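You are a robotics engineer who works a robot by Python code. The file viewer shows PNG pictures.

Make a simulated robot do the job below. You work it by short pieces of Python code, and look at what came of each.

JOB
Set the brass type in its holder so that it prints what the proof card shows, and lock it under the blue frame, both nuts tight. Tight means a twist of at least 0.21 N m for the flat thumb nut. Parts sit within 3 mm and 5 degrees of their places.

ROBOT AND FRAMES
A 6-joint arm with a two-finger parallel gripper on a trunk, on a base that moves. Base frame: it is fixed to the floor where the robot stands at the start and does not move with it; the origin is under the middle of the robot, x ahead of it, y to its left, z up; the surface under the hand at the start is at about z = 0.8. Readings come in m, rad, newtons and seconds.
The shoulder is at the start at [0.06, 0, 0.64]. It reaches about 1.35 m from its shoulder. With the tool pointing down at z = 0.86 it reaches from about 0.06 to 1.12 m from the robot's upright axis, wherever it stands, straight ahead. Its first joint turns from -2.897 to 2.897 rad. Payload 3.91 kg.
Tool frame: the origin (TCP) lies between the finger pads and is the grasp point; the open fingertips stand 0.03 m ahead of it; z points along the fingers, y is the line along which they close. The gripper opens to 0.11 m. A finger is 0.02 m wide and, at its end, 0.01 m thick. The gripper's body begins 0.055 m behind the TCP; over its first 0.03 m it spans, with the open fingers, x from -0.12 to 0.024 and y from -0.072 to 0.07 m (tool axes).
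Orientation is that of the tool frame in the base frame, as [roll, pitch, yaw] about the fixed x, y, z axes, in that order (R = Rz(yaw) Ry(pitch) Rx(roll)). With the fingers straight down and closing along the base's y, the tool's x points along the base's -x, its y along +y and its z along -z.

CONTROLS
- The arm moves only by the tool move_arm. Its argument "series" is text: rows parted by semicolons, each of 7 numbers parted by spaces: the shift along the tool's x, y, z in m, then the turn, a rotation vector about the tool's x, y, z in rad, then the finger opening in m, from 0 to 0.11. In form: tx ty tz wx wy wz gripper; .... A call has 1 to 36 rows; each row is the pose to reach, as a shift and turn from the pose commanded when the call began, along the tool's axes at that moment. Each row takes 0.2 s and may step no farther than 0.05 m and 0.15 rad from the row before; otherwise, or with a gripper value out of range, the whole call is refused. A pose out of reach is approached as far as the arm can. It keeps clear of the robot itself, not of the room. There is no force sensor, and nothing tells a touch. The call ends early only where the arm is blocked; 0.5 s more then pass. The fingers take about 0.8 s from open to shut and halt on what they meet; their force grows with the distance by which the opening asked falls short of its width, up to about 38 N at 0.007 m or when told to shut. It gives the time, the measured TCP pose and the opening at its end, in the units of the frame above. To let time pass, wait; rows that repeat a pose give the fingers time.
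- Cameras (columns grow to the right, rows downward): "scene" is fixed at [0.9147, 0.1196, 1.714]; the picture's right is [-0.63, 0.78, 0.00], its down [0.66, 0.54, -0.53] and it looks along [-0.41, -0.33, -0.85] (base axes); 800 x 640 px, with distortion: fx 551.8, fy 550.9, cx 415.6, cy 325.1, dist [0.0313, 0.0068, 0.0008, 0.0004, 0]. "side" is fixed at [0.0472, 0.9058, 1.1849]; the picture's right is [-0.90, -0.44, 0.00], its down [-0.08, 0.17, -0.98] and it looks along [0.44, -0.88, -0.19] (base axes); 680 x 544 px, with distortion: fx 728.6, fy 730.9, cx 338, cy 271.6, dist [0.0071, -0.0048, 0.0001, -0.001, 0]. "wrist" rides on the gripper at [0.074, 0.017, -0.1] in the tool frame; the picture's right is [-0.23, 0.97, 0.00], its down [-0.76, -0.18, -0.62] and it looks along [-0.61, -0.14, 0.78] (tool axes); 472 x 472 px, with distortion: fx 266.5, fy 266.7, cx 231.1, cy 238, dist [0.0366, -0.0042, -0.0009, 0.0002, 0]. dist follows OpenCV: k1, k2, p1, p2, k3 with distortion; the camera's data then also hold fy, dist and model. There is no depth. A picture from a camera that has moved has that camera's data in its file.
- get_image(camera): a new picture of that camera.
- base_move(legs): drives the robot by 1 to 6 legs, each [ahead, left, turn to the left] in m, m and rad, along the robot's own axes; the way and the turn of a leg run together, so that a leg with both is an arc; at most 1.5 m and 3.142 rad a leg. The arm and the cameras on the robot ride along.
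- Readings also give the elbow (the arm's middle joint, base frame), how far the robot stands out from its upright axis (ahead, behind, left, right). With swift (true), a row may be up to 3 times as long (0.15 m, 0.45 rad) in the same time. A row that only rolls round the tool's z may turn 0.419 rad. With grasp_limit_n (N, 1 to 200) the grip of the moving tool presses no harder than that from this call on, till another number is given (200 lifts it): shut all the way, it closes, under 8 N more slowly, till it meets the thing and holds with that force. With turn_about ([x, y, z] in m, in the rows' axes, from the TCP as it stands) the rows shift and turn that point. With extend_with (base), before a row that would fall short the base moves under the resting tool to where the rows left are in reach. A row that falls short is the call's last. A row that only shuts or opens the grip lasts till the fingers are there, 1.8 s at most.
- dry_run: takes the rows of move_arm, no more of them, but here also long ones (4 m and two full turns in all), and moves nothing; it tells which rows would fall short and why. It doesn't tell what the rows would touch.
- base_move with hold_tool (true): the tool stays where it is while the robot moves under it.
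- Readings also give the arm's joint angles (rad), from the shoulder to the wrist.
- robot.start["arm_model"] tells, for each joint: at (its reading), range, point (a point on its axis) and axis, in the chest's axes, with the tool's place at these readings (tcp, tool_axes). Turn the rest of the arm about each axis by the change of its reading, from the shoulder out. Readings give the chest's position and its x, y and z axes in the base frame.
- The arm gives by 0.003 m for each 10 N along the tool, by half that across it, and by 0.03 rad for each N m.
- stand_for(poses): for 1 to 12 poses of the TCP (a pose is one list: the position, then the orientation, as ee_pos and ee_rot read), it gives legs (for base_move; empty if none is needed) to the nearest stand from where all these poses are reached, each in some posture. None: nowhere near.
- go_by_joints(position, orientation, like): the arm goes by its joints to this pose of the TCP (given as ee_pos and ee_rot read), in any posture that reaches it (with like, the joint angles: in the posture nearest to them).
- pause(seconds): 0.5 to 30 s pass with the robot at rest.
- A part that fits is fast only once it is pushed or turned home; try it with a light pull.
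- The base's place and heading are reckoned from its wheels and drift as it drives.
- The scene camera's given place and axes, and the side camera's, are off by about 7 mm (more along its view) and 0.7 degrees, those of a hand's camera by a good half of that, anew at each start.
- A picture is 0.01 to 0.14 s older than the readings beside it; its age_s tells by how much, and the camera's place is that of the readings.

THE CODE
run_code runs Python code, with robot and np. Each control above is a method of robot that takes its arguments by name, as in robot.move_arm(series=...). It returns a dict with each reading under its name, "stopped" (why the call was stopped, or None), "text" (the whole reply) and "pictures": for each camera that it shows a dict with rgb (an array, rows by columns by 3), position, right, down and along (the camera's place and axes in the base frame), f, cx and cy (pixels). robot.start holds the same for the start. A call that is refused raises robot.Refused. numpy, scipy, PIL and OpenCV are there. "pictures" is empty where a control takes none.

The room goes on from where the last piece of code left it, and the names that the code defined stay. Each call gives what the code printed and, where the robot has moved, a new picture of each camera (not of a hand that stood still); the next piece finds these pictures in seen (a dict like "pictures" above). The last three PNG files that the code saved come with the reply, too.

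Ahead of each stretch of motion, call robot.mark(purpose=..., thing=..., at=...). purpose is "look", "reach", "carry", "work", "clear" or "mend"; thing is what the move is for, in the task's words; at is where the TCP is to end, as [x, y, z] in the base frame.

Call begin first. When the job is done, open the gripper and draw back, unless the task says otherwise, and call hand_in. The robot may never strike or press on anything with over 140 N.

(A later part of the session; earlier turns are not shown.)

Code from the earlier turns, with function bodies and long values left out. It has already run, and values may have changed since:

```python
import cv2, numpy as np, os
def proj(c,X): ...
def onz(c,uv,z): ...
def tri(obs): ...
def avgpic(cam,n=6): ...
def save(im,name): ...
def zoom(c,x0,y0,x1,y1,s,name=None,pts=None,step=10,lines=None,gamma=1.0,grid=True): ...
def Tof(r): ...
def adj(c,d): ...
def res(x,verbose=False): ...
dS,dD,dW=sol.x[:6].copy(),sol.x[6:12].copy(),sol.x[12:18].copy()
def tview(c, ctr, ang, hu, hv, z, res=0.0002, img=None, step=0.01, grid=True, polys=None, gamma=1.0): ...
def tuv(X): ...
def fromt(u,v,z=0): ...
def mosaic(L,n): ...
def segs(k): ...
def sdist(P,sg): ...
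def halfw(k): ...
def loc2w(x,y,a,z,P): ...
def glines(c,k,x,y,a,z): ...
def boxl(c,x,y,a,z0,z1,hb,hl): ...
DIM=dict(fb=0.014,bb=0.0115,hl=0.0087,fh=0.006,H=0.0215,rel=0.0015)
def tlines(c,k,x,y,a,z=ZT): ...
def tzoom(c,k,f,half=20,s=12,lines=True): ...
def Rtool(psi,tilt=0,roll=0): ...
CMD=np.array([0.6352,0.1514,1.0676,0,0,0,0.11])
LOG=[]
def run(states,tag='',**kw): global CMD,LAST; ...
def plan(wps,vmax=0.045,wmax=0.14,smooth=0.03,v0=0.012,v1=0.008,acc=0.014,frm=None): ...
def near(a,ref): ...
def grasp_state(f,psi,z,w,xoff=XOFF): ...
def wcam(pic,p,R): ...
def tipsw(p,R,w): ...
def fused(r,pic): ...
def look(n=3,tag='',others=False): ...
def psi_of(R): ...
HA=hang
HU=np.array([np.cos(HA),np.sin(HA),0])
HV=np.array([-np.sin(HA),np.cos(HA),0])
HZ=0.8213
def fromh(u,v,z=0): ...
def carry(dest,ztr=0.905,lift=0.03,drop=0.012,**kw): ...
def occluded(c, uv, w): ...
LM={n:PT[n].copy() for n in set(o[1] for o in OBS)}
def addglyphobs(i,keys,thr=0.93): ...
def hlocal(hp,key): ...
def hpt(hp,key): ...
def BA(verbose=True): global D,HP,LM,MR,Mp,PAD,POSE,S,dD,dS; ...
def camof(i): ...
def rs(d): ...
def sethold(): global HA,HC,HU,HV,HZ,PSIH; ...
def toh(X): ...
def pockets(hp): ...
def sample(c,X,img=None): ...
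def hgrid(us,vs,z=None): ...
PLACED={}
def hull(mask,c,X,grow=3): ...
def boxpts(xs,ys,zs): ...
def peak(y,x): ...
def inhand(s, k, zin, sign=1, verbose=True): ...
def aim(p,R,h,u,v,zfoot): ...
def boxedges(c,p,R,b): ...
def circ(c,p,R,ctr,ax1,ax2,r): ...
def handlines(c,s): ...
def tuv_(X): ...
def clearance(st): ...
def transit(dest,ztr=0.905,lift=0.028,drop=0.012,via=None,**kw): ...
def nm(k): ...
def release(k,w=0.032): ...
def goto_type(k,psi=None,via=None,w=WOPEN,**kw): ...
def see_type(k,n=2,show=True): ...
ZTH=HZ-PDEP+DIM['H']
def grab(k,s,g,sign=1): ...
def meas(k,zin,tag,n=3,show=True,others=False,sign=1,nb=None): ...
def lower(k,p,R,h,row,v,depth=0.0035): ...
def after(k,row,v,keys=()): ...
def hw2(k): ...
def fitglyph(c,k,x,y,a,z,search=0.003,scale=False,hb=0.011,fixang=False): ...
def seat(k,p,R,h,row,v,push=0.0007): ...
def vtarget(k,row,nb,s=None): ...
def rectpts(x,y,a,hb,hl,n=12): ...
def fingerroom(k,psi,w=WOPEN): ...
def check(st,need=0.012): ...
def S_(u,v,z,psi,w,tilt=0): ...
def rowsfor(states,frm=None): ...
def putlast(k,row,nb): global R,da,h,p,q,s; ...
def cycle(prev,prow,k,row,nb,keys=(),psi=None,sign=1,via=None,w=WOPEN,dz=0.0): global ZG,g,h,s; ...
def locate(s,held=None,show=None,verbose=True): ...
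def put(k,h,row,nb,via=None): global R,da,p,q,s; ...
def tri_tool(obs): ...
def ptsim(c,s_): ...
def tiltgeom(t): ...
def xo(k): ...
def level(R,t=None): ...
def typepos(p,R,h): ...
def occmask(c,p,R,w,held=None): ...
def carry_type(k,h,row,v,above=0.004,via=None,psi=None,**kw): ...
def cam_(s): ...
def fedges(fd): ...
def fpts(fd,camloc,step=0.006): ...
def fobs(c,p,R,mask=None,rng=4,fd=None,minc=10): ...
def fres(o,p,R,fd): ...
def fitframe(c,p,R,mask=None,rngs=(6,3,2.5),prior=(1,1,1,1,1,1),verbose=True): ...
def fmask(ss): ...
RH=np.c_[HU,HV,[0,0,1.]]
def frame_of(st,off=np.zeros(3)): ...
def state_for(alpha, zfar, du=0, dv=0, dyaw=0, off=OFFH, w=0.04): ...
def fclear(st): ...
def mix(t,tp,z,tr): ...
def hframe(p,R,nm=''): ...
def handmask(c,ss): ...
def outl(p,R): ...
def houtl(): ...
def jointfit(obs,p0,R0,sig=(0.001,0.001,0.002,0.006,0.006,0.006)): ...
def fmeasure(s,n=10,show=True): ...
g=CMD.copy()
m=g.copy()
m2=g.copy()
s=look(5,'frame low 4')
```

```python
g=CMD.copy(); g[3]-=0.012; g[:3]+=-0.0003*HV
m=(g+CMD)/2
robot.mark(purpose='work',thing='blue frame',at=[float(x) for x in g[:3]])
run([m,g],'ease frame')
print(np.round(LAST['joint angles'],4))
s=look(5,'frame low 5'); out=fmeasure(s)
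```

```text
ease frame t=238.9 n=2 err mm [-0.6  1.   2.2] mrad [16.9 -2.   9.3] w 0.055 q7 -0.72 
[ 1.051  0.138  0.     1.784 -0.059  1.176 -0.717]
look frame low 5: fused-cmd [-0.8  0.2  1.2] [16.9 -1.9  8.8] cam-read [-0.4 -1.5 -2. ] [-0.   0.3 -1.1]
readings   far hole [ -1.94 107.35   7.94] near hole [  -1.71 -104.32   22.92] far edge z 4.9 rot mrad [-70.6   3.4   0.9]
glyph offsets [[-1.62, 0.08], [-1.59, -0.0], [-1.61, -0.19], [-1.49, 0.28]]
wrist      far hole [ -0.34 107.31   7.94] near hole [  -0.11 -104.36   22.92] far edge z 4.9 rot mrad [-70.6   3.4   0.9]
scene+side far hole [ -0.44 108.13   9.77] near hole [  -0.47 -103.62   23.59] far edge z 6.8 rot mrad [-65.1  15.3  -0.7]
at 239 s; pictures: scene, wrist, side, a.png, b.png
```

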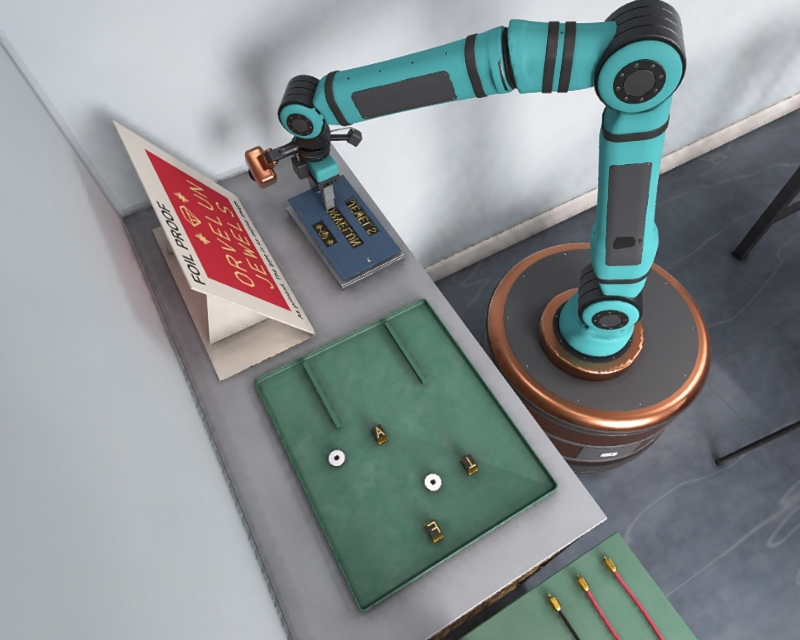

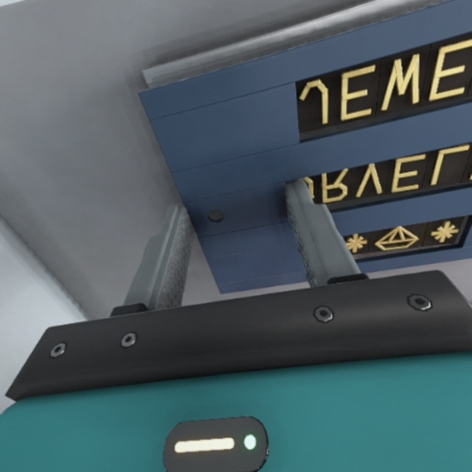

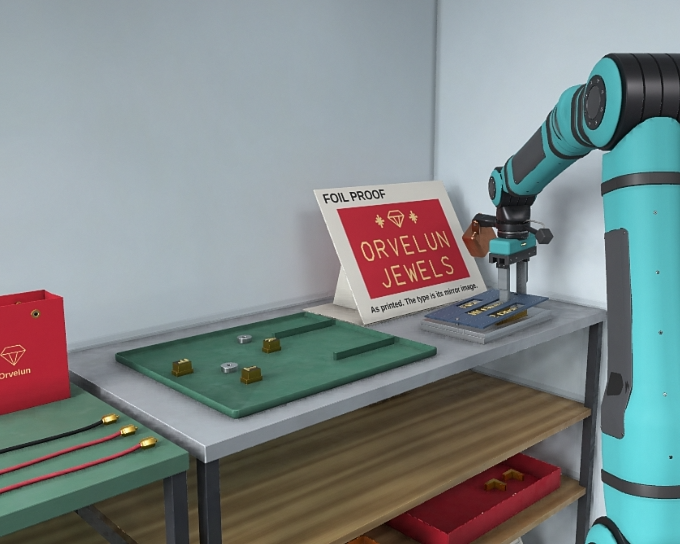

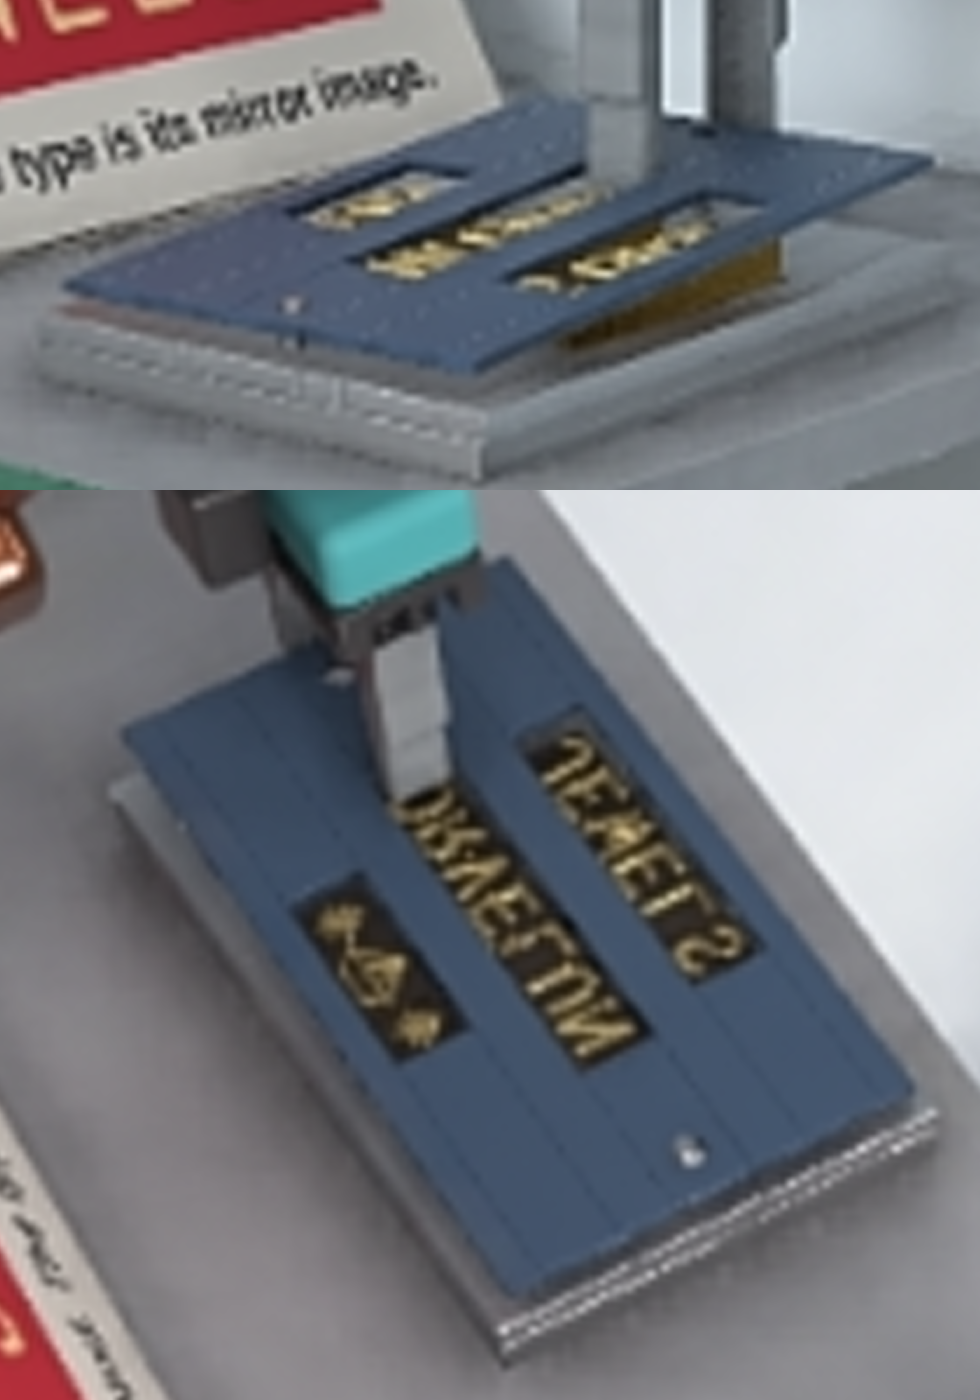

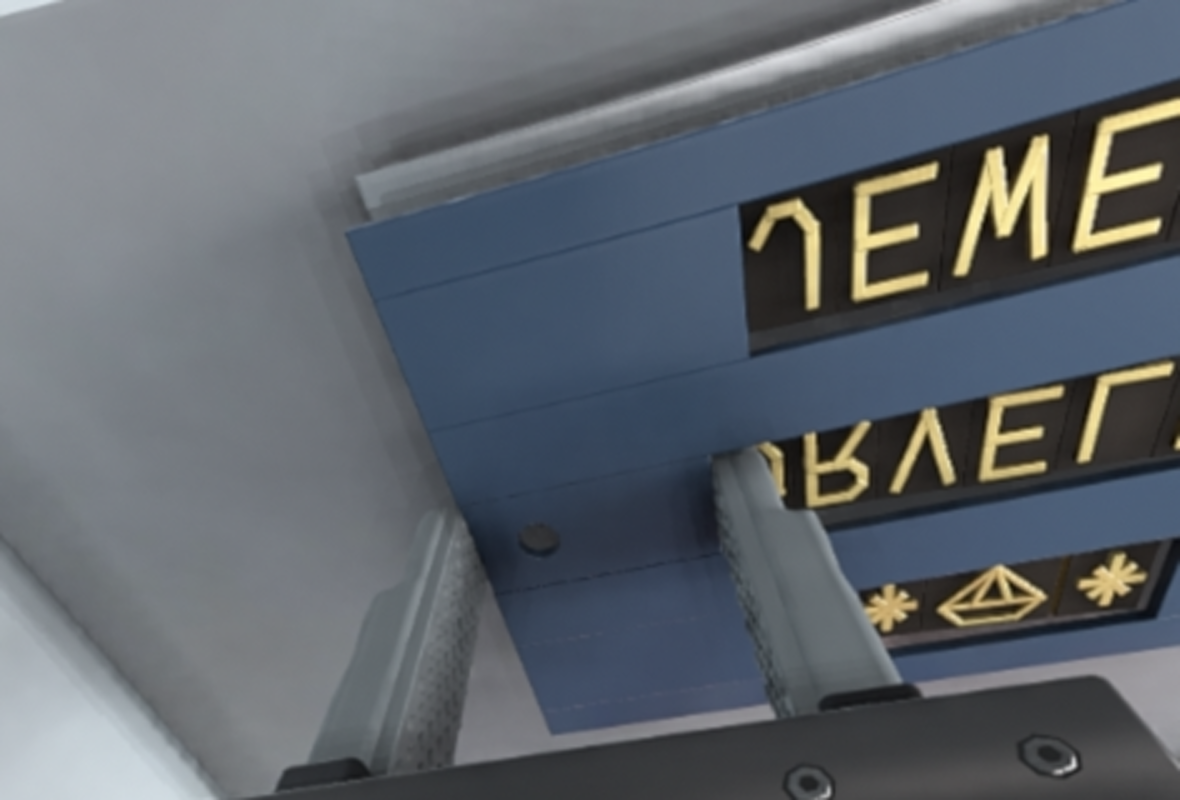

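```python
print(DIM)
g=CMD.copy(); g[3]-=0.005; g[:3]+=0.0006*HU-0.0004*HV; g[2]+=0.0005
run([g],'ease frame 2')
print(np.round(LAST['joint angles'],4))
s=look(5,'frame low 6'); out=fmeasure(s)
```

```text
{'fb': np.float64(0.01477635287849139), 'bb': np.float64(0.011962022600961608), 'hl': np.float64(0.00880093564555751), 'fh': np.float64(0.006293028773062996), 'H': np.float64(0.020963657075980368), 'rel': np.float64(0.00215125532578462)}
ease frame 2 t=239.4 n=1 err mm [ 0.6 -0.2  0.7] mrad [ 4.9 -0.2 11.4] w 0.055 q7 -0.71 
[ 1.049  0.136  0.     1.787 -0.068  1.164 -0.709]
look frame low 6: fused-cmd [-0.3 -0.5  0.7] [ 3.5 -0.  10.8] cam-read [-2.  -0.7 -0. ] [-2.7  0.4 -1.2]
readings   far hole [3.0000e-02 1.0587e+02 5.3100e+00] near hole [  -0.42 -105.59   23.1 ] far edge z 2.1 rot mrad [-83.9   1.2  -2.2]
glyph offsets [[-0.92, 0.06], [-0.86, 0.06], [-0.86, -0.09], [-0.74, 0.47]]
wrist      far hole [  0.89 105.81   5.31] near hole [   0.44 -105.65   23.1 ] far edge z 2.1 rot mrad [-83.9   1.2  -2.2]
scene+side far hole [  1.32 109.49   5.58] near hole [  -0.11 -101.91   24.02] far edge z 2.3 rot mrad [-87.   12.3  -7.3]
at 239 s; pictures: scene, wrist, side, a.png, b.png
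```

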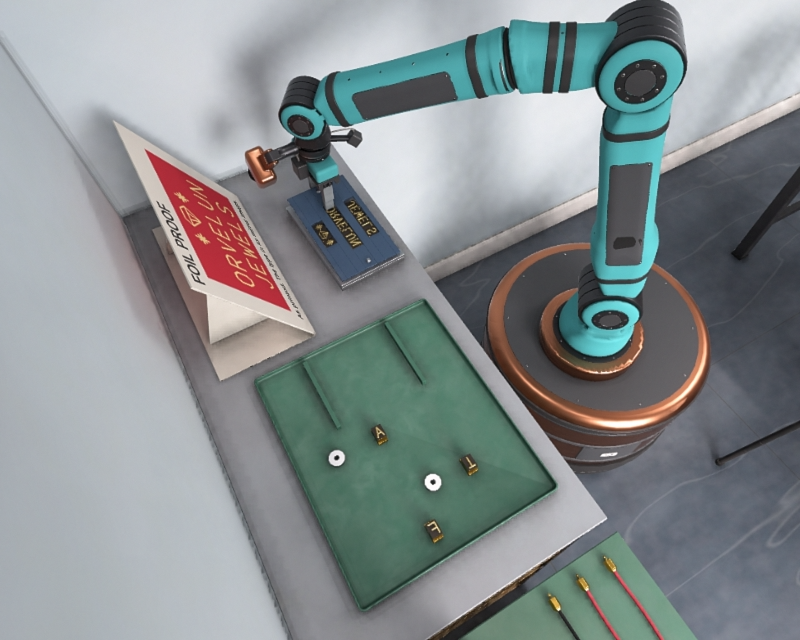

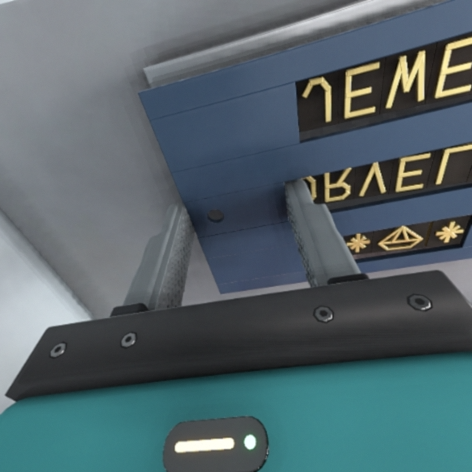

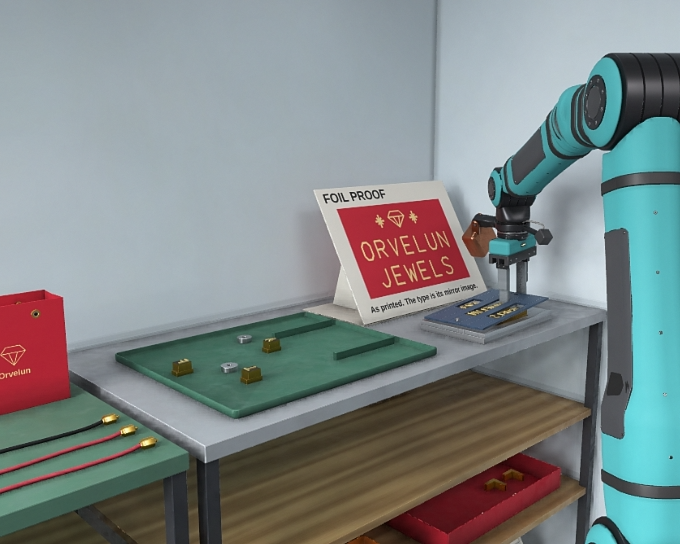

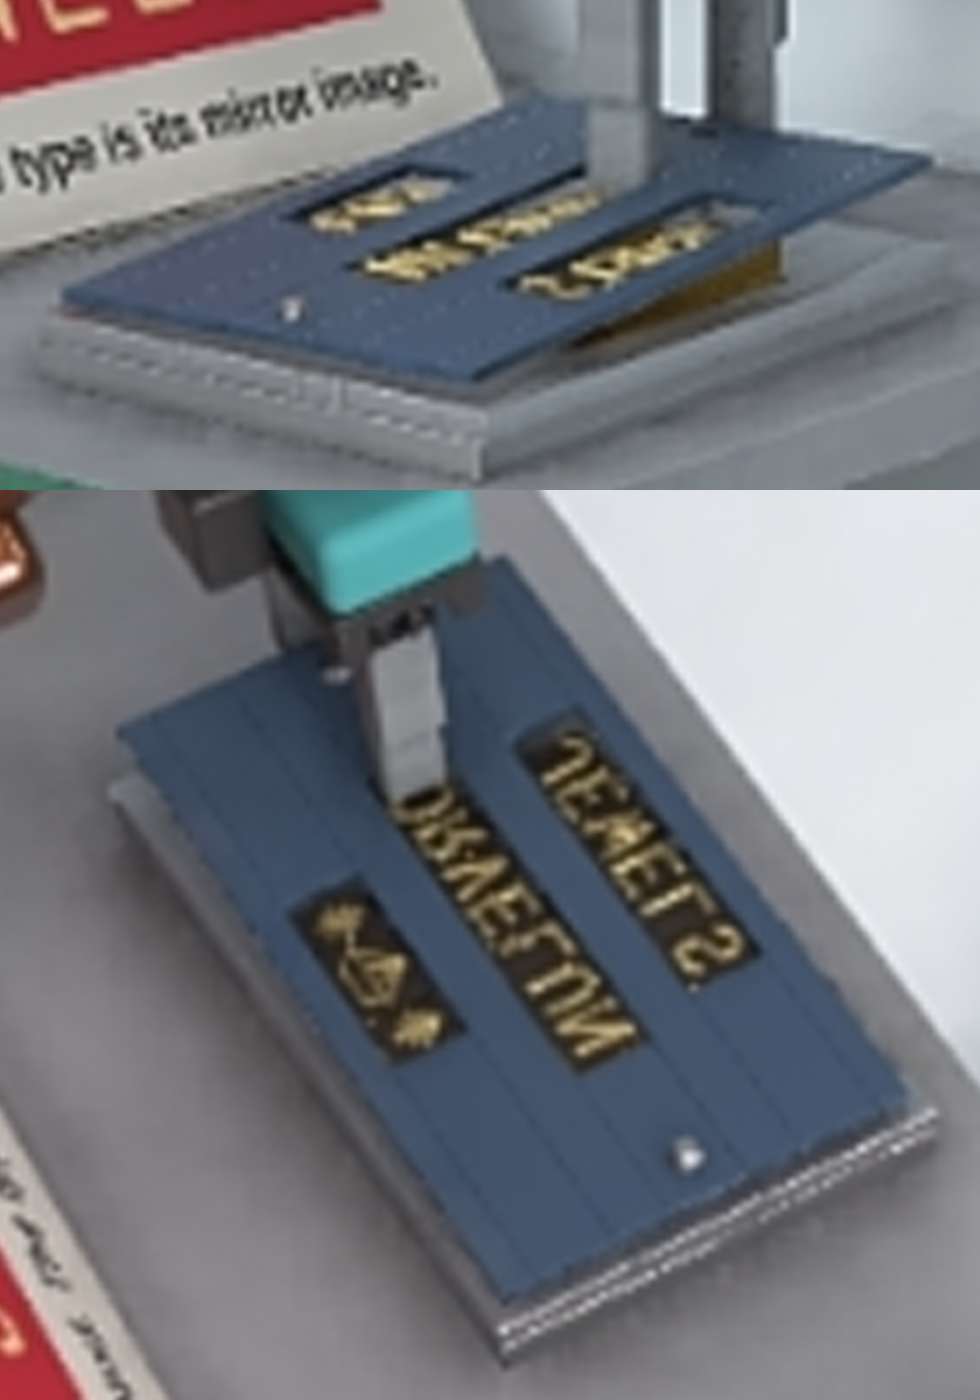

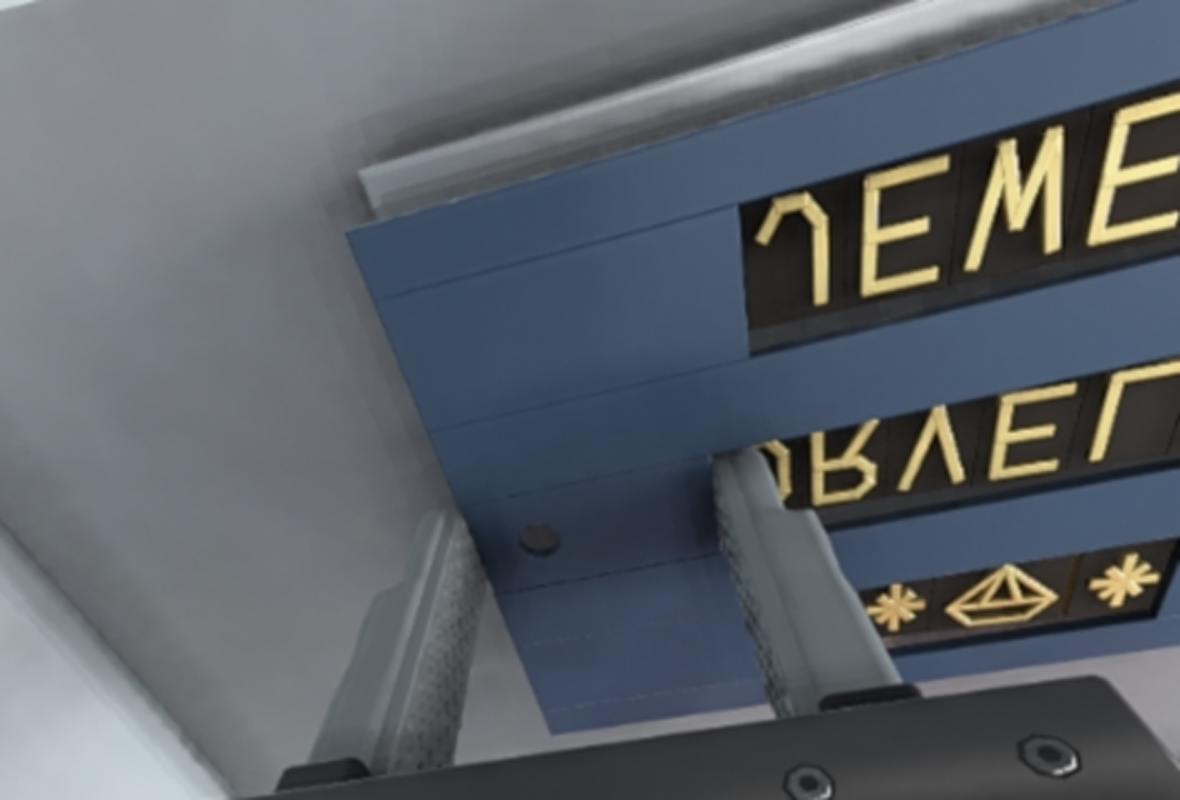

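```python
g=CMD.copy(); g[3]+=0.010; g[:3]+=-0.0005*HU+0.0001*HV; g[2]-=0.0018
m=(g+CMD)/2; m[2]=CMD[2]-0.0004
robot.mark(purpose='carry',thing='blue frame',at=[float(x) for x in g[:3]])
run([m,g],'lower frame 7')
print(np.round(LAST['joint angles'],4))
s=look(5,'frame low 7'); out=fmeasure(s)
print('tip corners',(toh(s['p']+np.array([[0,0.0275,0.03],[0,0.0375,0.03]])@s['R'].T)-[0,0,HZ])*1e3)
```

```text
lower frame 7 t=240.4 n=2 err mm [-0.5 -0.6  0.6] mrad [3.  0.5 1.4] w 0.055 q7 -0.71 
[ 1.049  0.134  0.     1.791 -0.07   1.159 -0.709]
look frame low 7: fused-cmd [-0.3 -1.4  0.7] [ 1.3 -1.   1.7] cam-read [ 0.4 -1.6  0.3] [-3.4 -2.9  0.7]
readings   far hole [ -0.29 105.02   3.2 ] near hole [  -0.56 -106.4    21.37] far edge z -0.0 rot mrad [-85.7  -0.5  -1.3]
glyph offsets [[-0.59, -0.94], [-0.58, -1.01], [-0.62, -1.18], [-0.5, -0.69]]
wrist      far hole [  0.3 106.    3.2] near hole [ 2.0000e-02 -1.0542e+02  2.1370e+01] far edge z -0.0 rot mrad [-85.7  -0.5  -1.3]
scene+side far hole [  0.98 108.67   4.4 ] near hole [  -0.72 -102.73   22.72] far edge z 1.2 rot mrad [-86.4  10.4  -8.5]
tip corners [[ -0.85991583 -66.17488482  14.63535171]
 [ -0.80680138 -56.20924305  13.80881497]]
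at 240 s; pictures: scene, wrist, side, a.png, b.png
```

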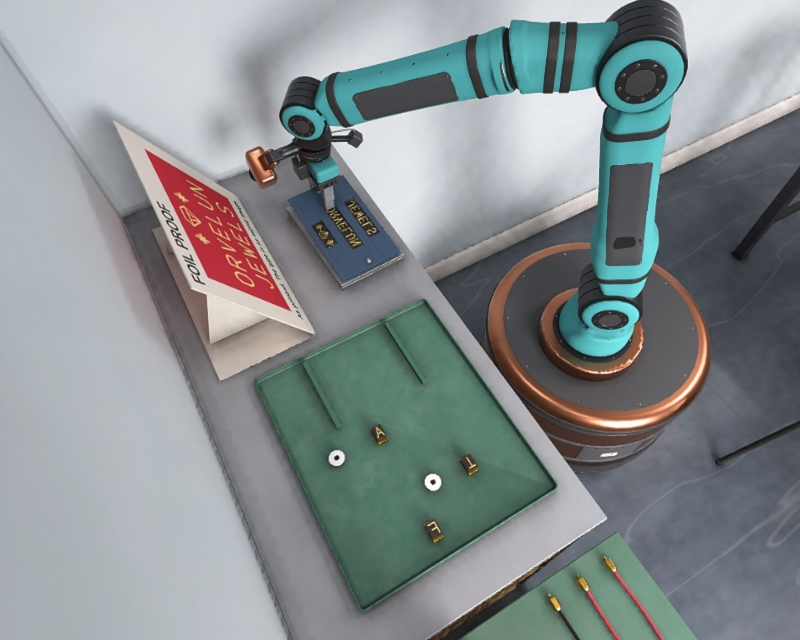

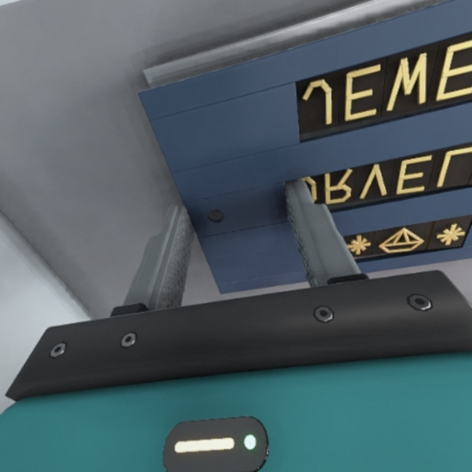

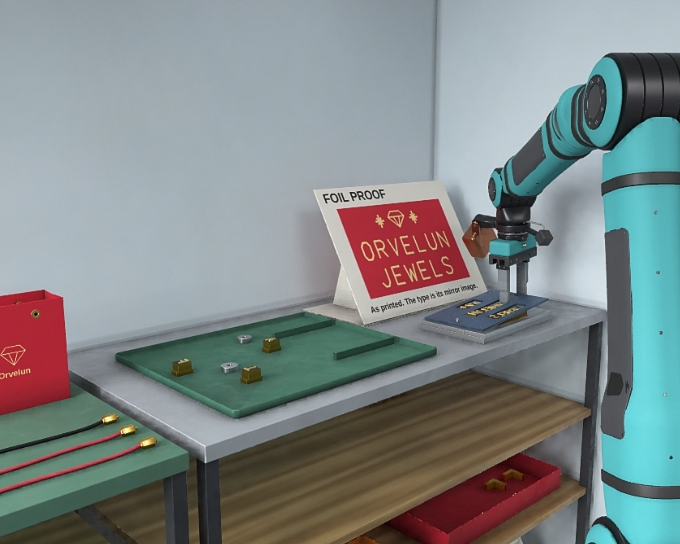

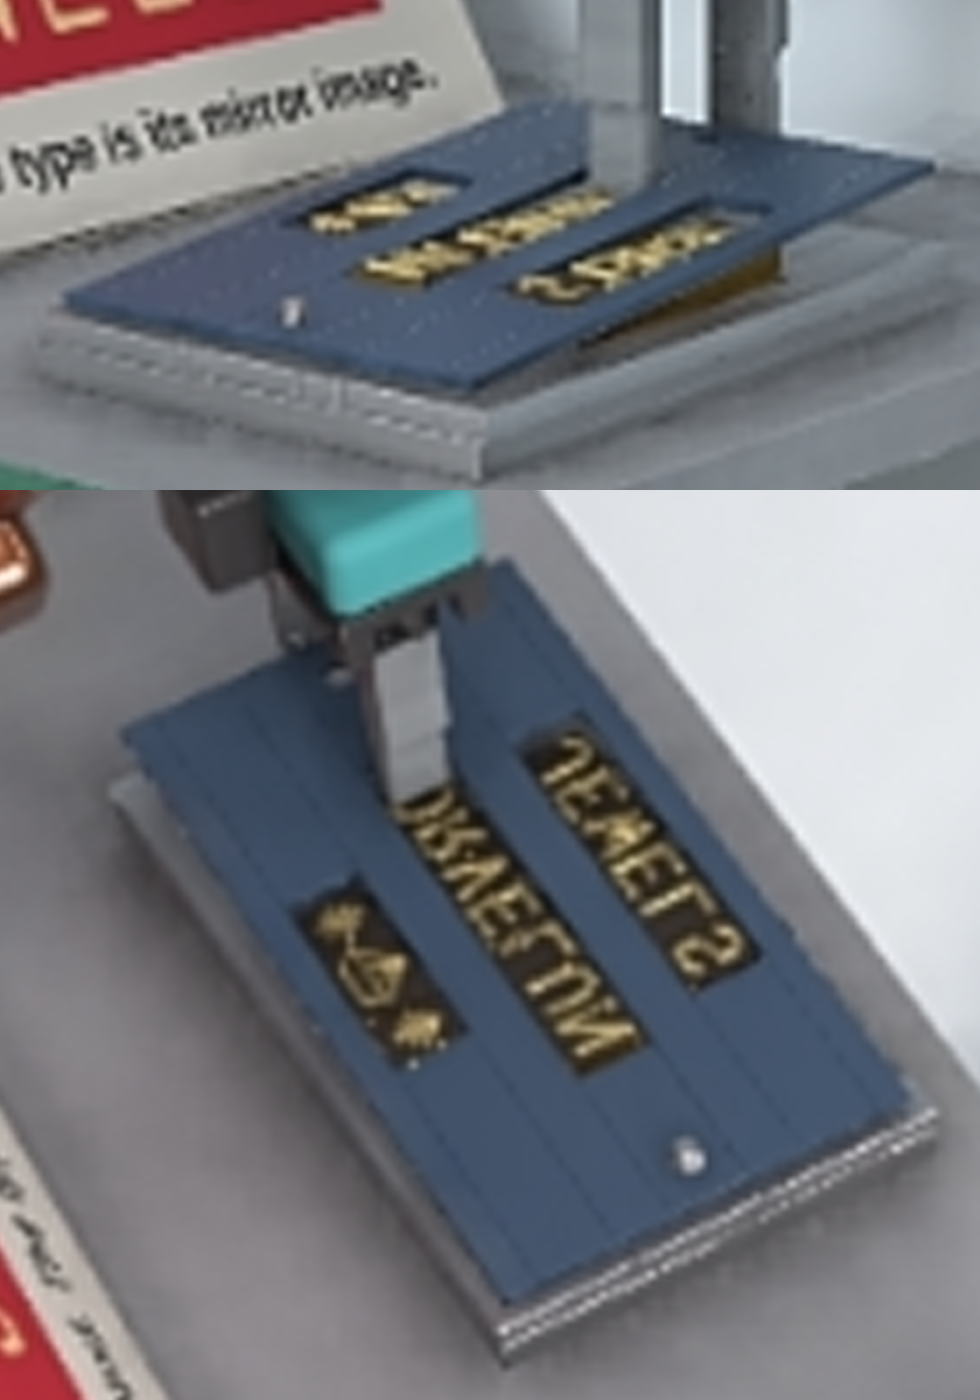

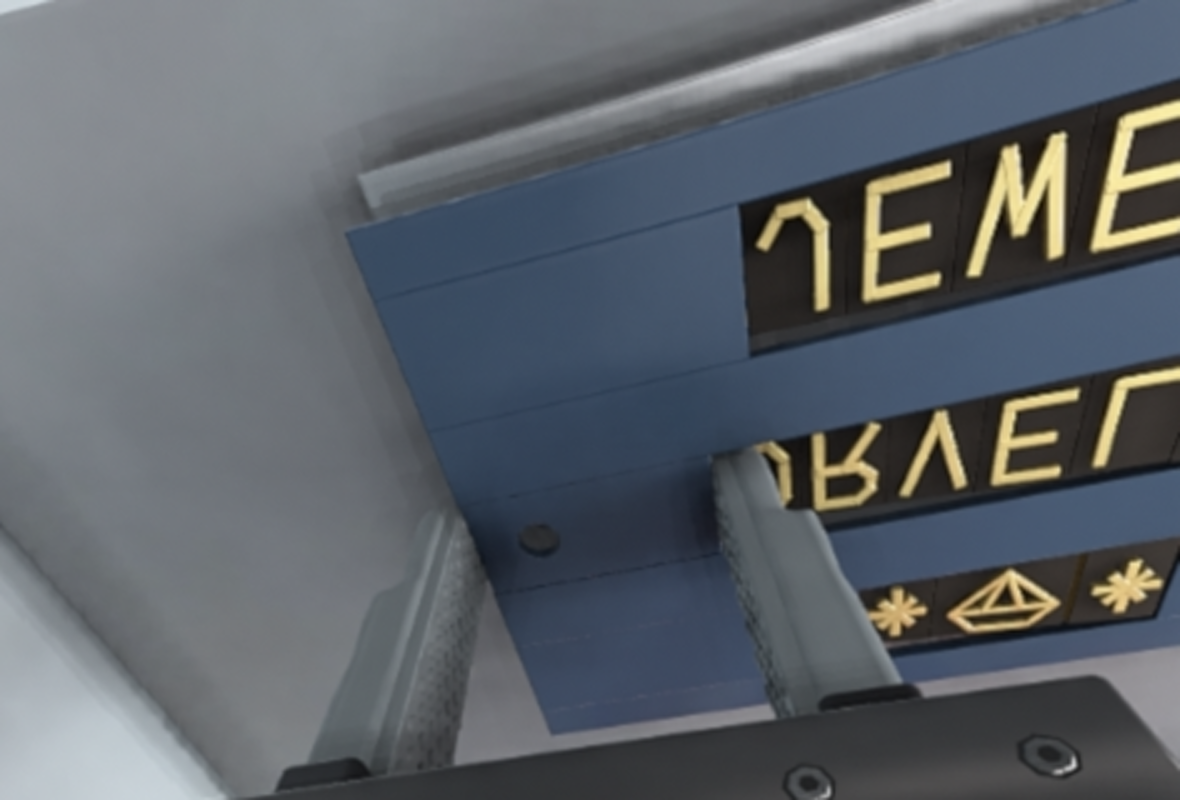

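```python
g=CMD.copy(); g[6]=0.0605
robot.mark(purpose='clear',thing='blue frame',at=[float(x) for x in g[:3]])
run([g],'release frame')
s=look(5,'frame released',others=True)
cD=adj(s['D'],dD); cS=adj(s['S'],dS)
save(np.vstack([zoom(cD,415,275,555,345,7,grid=False),zoom(cS,270,165,410,295,7,grid=False)]),'a.png'); save(cv2.resize(s['w']['rgb'][:320],None,fx=2.5,fy=2.5,interpolation=cv2.INTER_CUBIC),'b.png')
```

```text
release frame t=240.9 n=1 err mm [-0.2 -0.8  0.7] mrad [2.3 1.7 3.4] w 0.0602 q7 -0.71 
look frame released: fused-cmd [-0.3 -0.7  1.2] [2.1 2.3 2.6] cam-read [-0.3  0.2  0.9] [-0.4  1.2 -1.5]
at 241 s; pictures: scene, wrist, side, a.png, b.png
```

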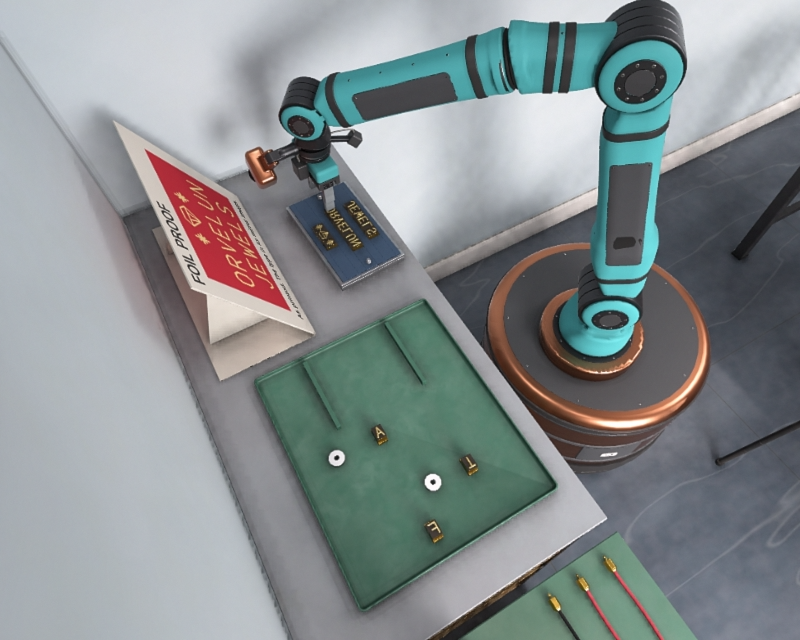

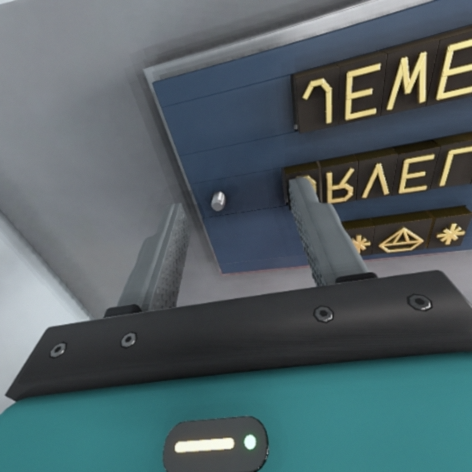

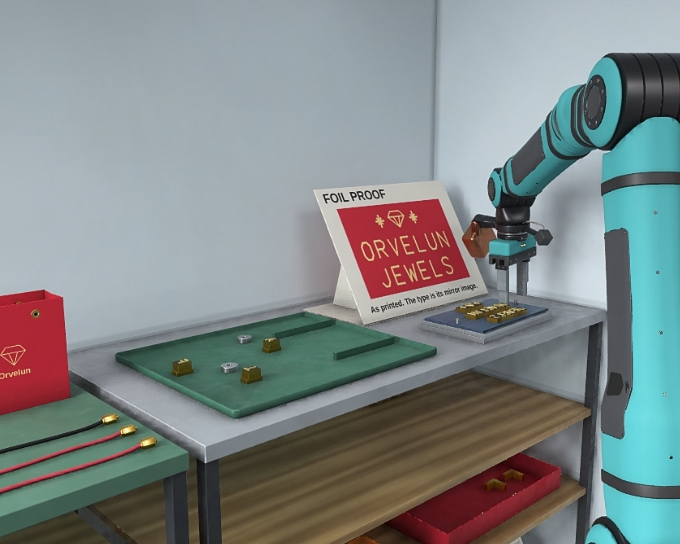

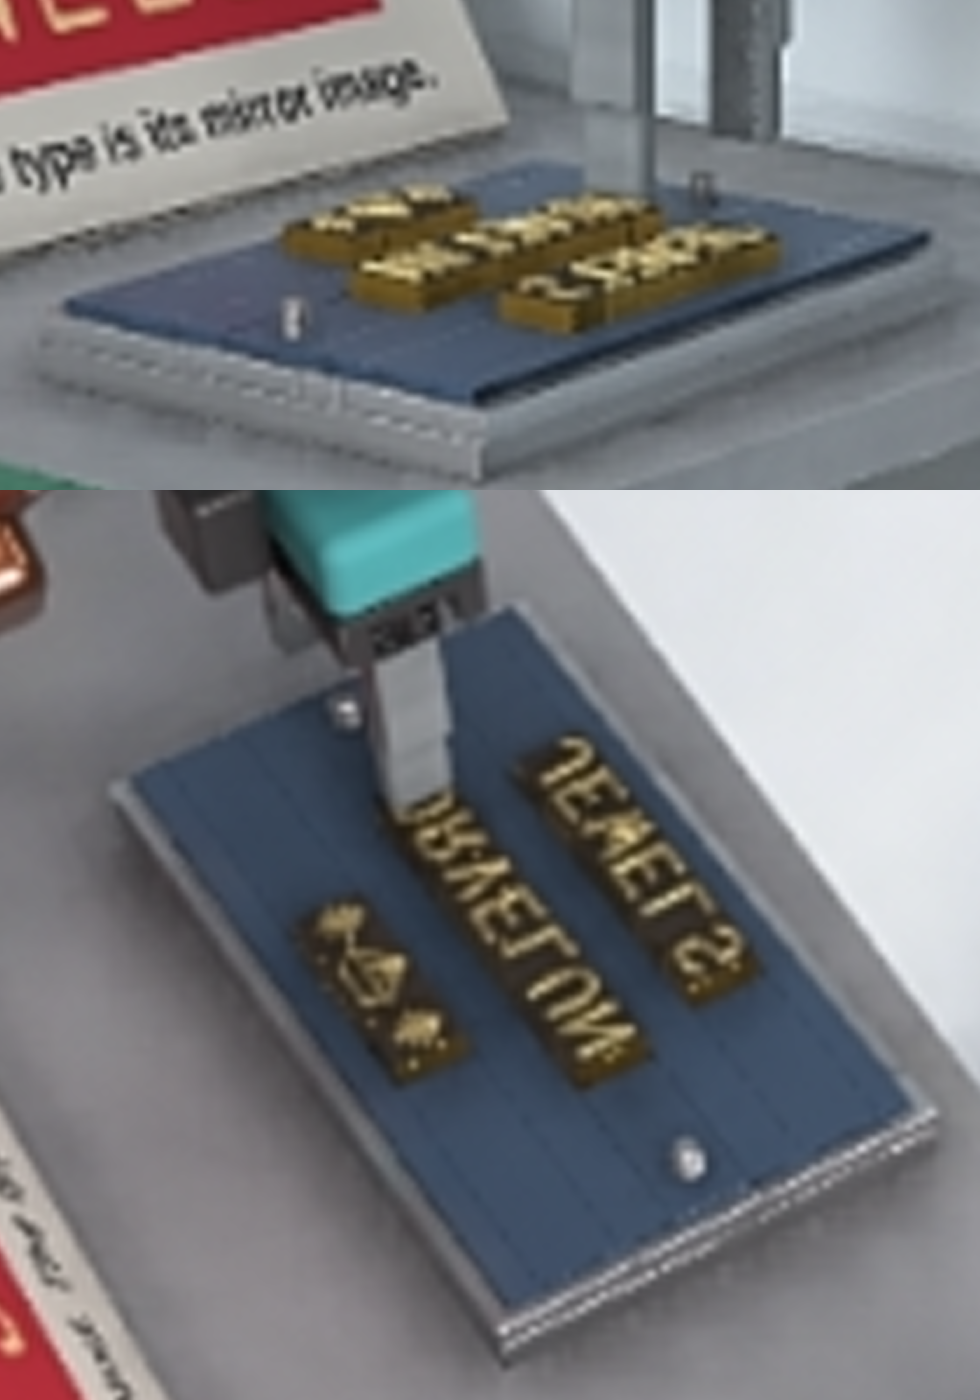

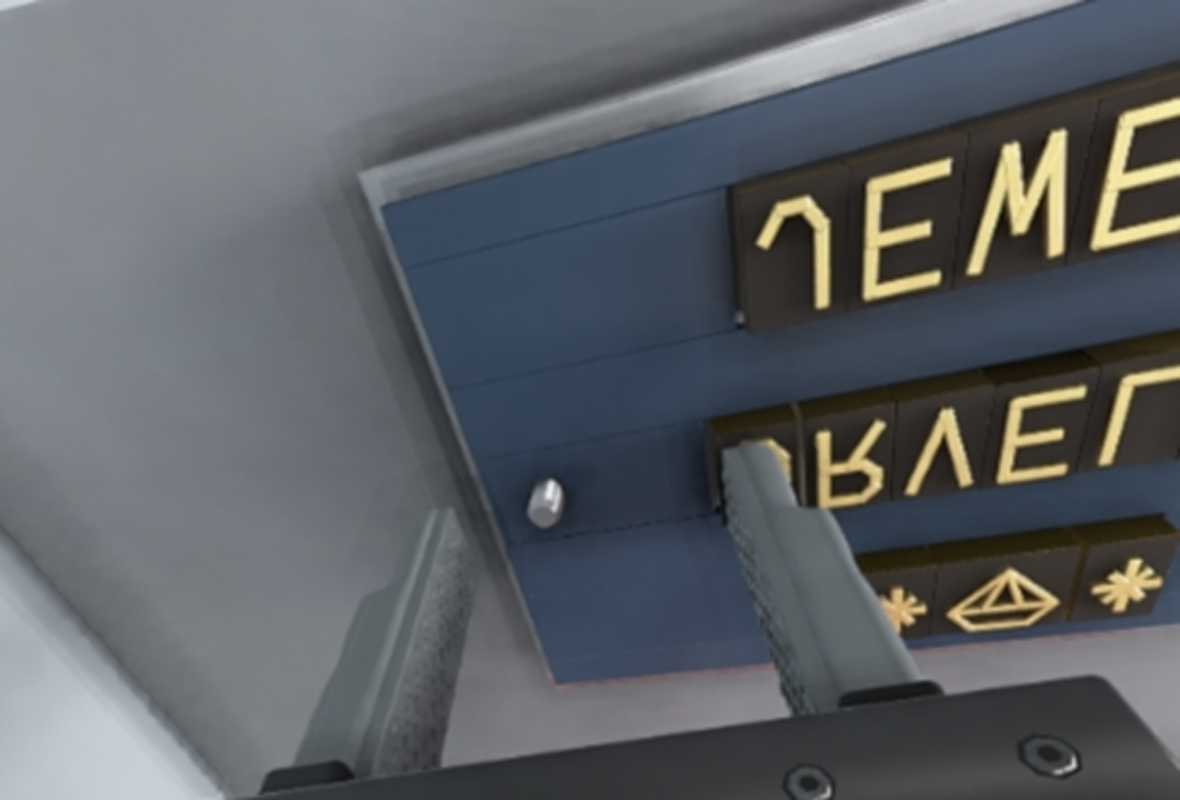

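```python
c=wcam(s['w'],s['p'],s['R']); d=[]
for k in ['J','Em','W','R','V','En','D','s1']:
    u,v=PLACED[k]; X=fromh(u,v,ZTH); f=fitglyph(c,k,X[0],X[1],HA,ZTH,search=0.002,scale=True)
    if f: print(k,((toh([f['x'],f['y'],0])[0,:2]-[u,v])*1e3).round(2),'ncc %.2f sc %.3f'%(f['ncc'],f['sc']))
p0=fromh(0,0,HZ+0.004); cS=adj(avgpic('scene',10),dS); cD=adj(avgpic('side',10),dD)
_,_,oS=fitframe(cS,p0,RH,handmask(cS,s),rngs=(2,1.5),prior=(1,1,1e-4,5e-3,5e-3,1)); _,_,oD=fitframe(cD,p0,RH,handmask(cD,s),rngs=(2,1.5),prior=(1,1e-3,1,5e-3,5e-3,3e-3))
hframe(*jointfit([oS,oD],p0,RH),'scene+side')
c,mk=fmask(s); p,R,o=fitframe(c,p0,RH,mk); hframe(p,R,'wrist')
w=avgpic('wrist',10); c=wcam(w,s['p'],s['R'])
t=np.linspace(0,2*np.pi,30)
def circ(ctr,r,z): return np.c_[ctr[0]+r*np.cos(t),ctr[1]+r*np.sin(t),z+0*t]
sc_=fromh(0,-.1061)
A=zoom(c,200,180,240,220,14,grid=False,gamma=0.7); B=zoom(c,200,180,240,220,14,grid=False,gamma=0.7,lines=[proj(c,circ(sc_,0.004,HZ+z)) for z in(0.004,0.0125)])
save(np.hstack([A,B]),'a.png')
save(np.hstack([zoom(cS,320,440,355,475,14,grid=False),zoom(cS,415,465,450,500,14,grid=False)]),'b.png')
save(np.hstack([zoom(cD,226,325,261,355,14,grid=False),zoom(cD,212,352,247,382,14,grid=False)]),'c.png')
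print(LM['nutA'],LM['nutB'])
```

```text
J [-1.22 -0.18] ncc 0.99 sc 0.996
Em [-1.18 -0.18] ncc 0.98 sc 1.011
W [-1.22 -0.35] ncc 0.98 sc 1.029
R [-1.2   0.94] ncc 0.98 sc 0.989
V [-1.24  1.14] ncc 0.99 sc 0.988
En [-1.2   1.28] ncc 0.98 sc 1.009
D [-1.33  0.12] ncc 0.93 sc 1.035
s1 [-1.4 -0.2] ncc 0.98 sc 0.989
n 187 mad 0.14 dx [  0.78  -0.37   0.06 -22.11  26.6    5.5 ] sd [0.06 0.2  0.12 1.85 2.79 1.06] {np.str_('ou0'): 0.08, np.str_('ou1'): 0.05, np.str_('ov0'): -0.07, np.str_('ov1'): 0.24, np.str_('w1u0'): 0.16, np.str_('w1u1'): 0.0, np.str_('w1v1'): 0.82, np.str_('w2u0'): -0.75, np.str_('w2u1'): -0.04, np.str_('w2v1'): 0.62, np.str_('w3u0'): -0.17, np.str_('w3u1'): -0.15, np.str_('w3v0'): -0.43, np.str_('w3v1'): 0.18}
n 128 mad 0.18 dx [-14.55  19.17   5.4    0.48  -7.87   1.93] sd [2.52 4.01 1.18 1.15 1.73 2.5 ] {np.str_('ou0'): 0.15, np.str_('ou1'): 0.02, np.str_('ov0'): 0.0, np.str_('ov1'): 0.04, np.str_('w1v1'): -0.15, np.str_('w2u0'): 0.74, np.str_('w2v1'): 0.12, np.str_('w3u0'): 1.04, np.str_('w3v1'): 0.4}
scene+side far hole [4.0000e-02 1.0553e+02 7.0000e-01] near hole [   0.75 -106.66    1.7 ] far edge z -1.4 rot mrad [-4.7 -8.8  3.4]
n 98 mad 0.16 dx [-1.16 -0.74 -0.3   1.28  1.58  1.55] sd [0.09 0.08 0.18 1.28 1.78 0.84] {np.str_('ou0'): -0.36, np.str_('ou1'): -0.0, np.str_('ov0'): 0.07, np.str_('w1u0'): 0.04, np.str_('w2u0'): -0.09, np.str_('w2v0'): 1.19, np.str_('w3u0'): -0.44, np.str_('w3v0'): 1.75}
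wrist far hole [ -1.33 105.37   1.83] near hole [  -1.   -106.83    1.56] far edge z -0.1 rot mrad [1.3 1.6 1.6]
[ 0.77839826 -0.17090342  0.8128484 ] [ 0.70842893 -0.02195804  0.8128401 ]
at 241 s; pictures: a.png, b.png, c.png
```

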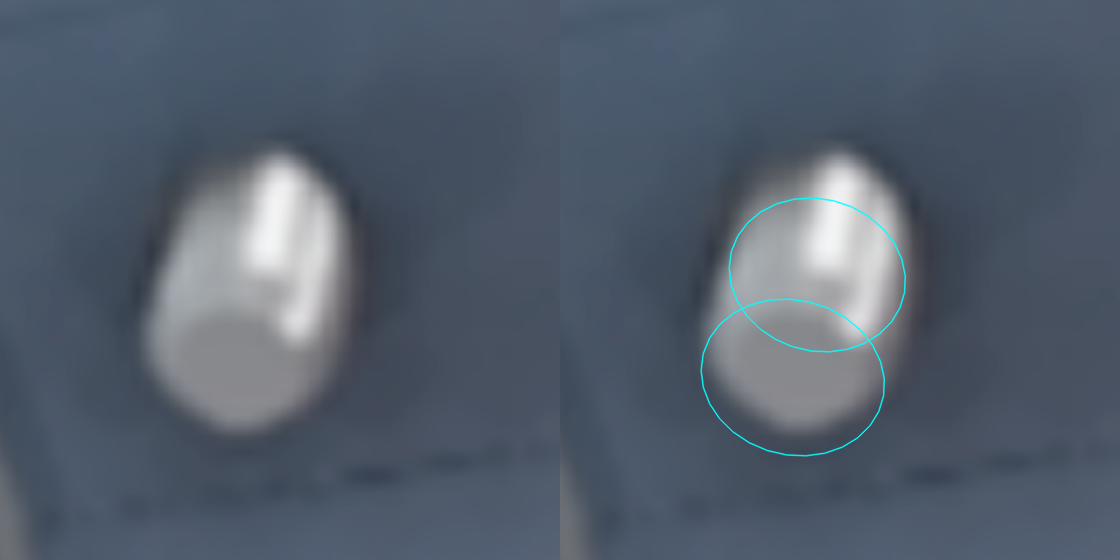

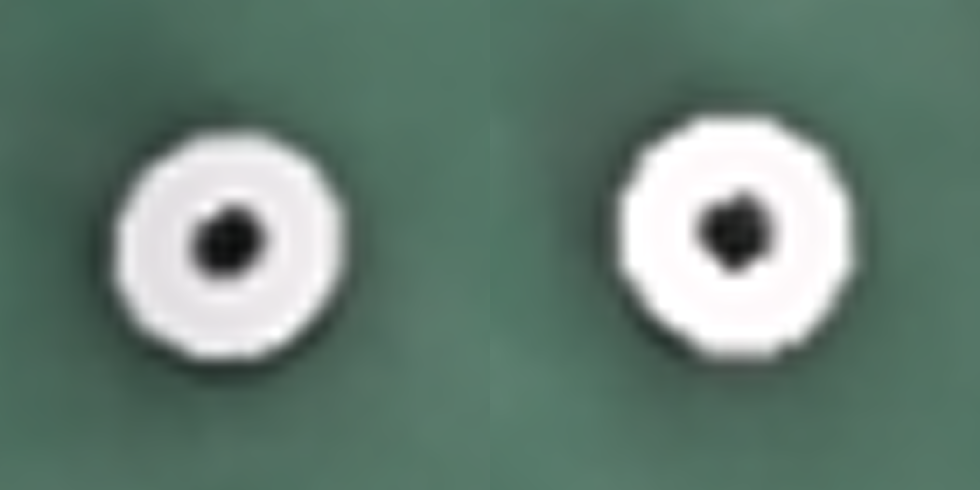

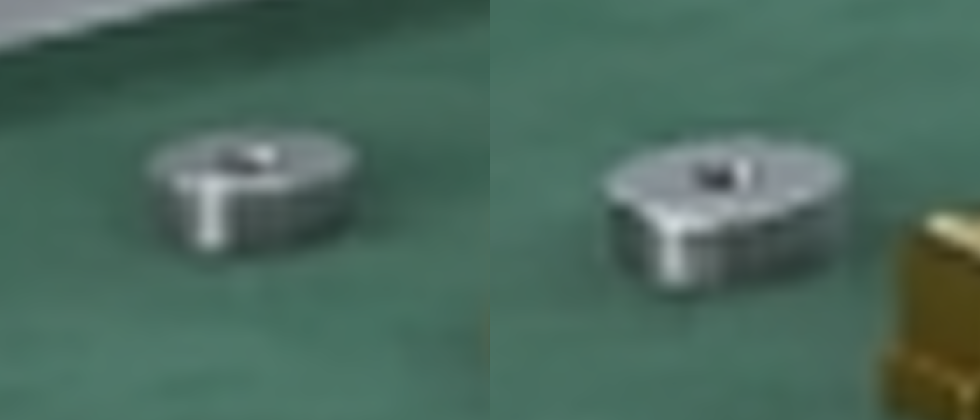

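```python
pc=s['p']+0.0012*HU+0.0002*HV; c=wcam(w,pc,s['R'])
p,R,o=fitframe(c,p0,RH,mk); hframe(p,R,'wrist corrected'); FRP,FRR=p,R
for z in(0.012,0.0125,0.013,0.0135,0.014): print(z,toh(onz(c,np.array([[217.0,206.5]]),HZ+z))[0,:2]*1e3)
B=zoom(c,200,180,240,220,14,grid=False,gamma=0.7,lines=[proj(c,circ(sc_,r,HZ+z)) for r,z in((0.004,0.004),(0.0033,0.0133))]); save(B,'a.png')
print([(j['range']) for j in robot.start['arm_model']['joints']] if 'joints' in robot.start['arm_model'] else robot.start['arm_model'])
for nm,v in(('right',-.1061),('left',.1061)):
    L=[(clearance(np.r_[fromh(0,v,HZ+0.036),ps,0,0,0.03]),round(ps,2)) for ps in np.arange(-np.pi,np.pi,0.1)]
    print(nm,min(L))
```

```text
n 98 mad 0.15 dx [ 0.04 -0.52 -0.31  1.1   1.63  1.45] sd [0.09 0.08 0.18 1.3  1.75 0.85] {np.str_('ou0'): -0.36, np.str_('ou1'): 0.0, np.str_('ov0'): 0.08, np.str_('w1u0'): 0.01, np.str_('w2u0'): -0.08, np.str_('w2v0'): 1.18, np.str_('w3u0'): -0.43, np.str_('w3v0'): 1.68}
wrist corrected far hole [ -0.12 105.58   1.81] near hole [   0.19 -106.62    1.58] far edge z -0.2 rot mrad [1.1 1.6 1.5]
0.012 [   1.18568711 -105.70230094]
0.0125 [   0.88876067 -105.55275025]
0.013 [   0.59183424 -105.40319955]
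0.0135 [   0.29490781 -105.25364886]
0.014 [-2.01862027e-03 -1.05104098e+02]
{'at': [-0.25813, -0.00349, 0.0, 1.58249, -0.00052, 1.56067, 0.25813], 'range': [[-2.86234, 2.86234], [-1.46608, 2.05949], [0.0, 0.0], [0.03491, 2.56563], [-2.86234, 2.86234], [-2.00713, 2.00713], [-3.00197, 3.00197]], 'point': [[-0.0014, -0.0003, -0.1493], [-0.0019, -0.0003, 0.0007], [-0.003, -0.0006, 0.1785], [0.039, 0.0106, 0.5938], [0.2086, 0.0554, 0.6391], [0.5683, 0.1504, 0.6372], [0.5687, 0.1504, 0.5672]], 'axis': [[0.0029, 0.0005, -1.0], [-0.2552, 0.9669, -0.0002], [0.0, 0.0, 0.0], [-0.2552, 0.9669, -0.0002], [0.9669, 0.2552, -0.0052], [-0.2552, 0.9669, -0.0008], [0.005, 0.0005, -1.0]], 'slides': [False, False, False, False, False, False, False], 'tcp': [0.5694, 0.1504, 0.4322], 'tool_axes': [[-1.0, 0.0, -0.005], [0.0, 1.0, 0.0005], [0.005, 0.0005, -1.0]]}
right ((np.float64(0.04303071833270189), 'cop-right wall'), np.float64(-1.44))
left ((np.float64(0.06775936966531183), 'cop-card'), np.float64(0.16))
at 241 s; pictures: a.png
```

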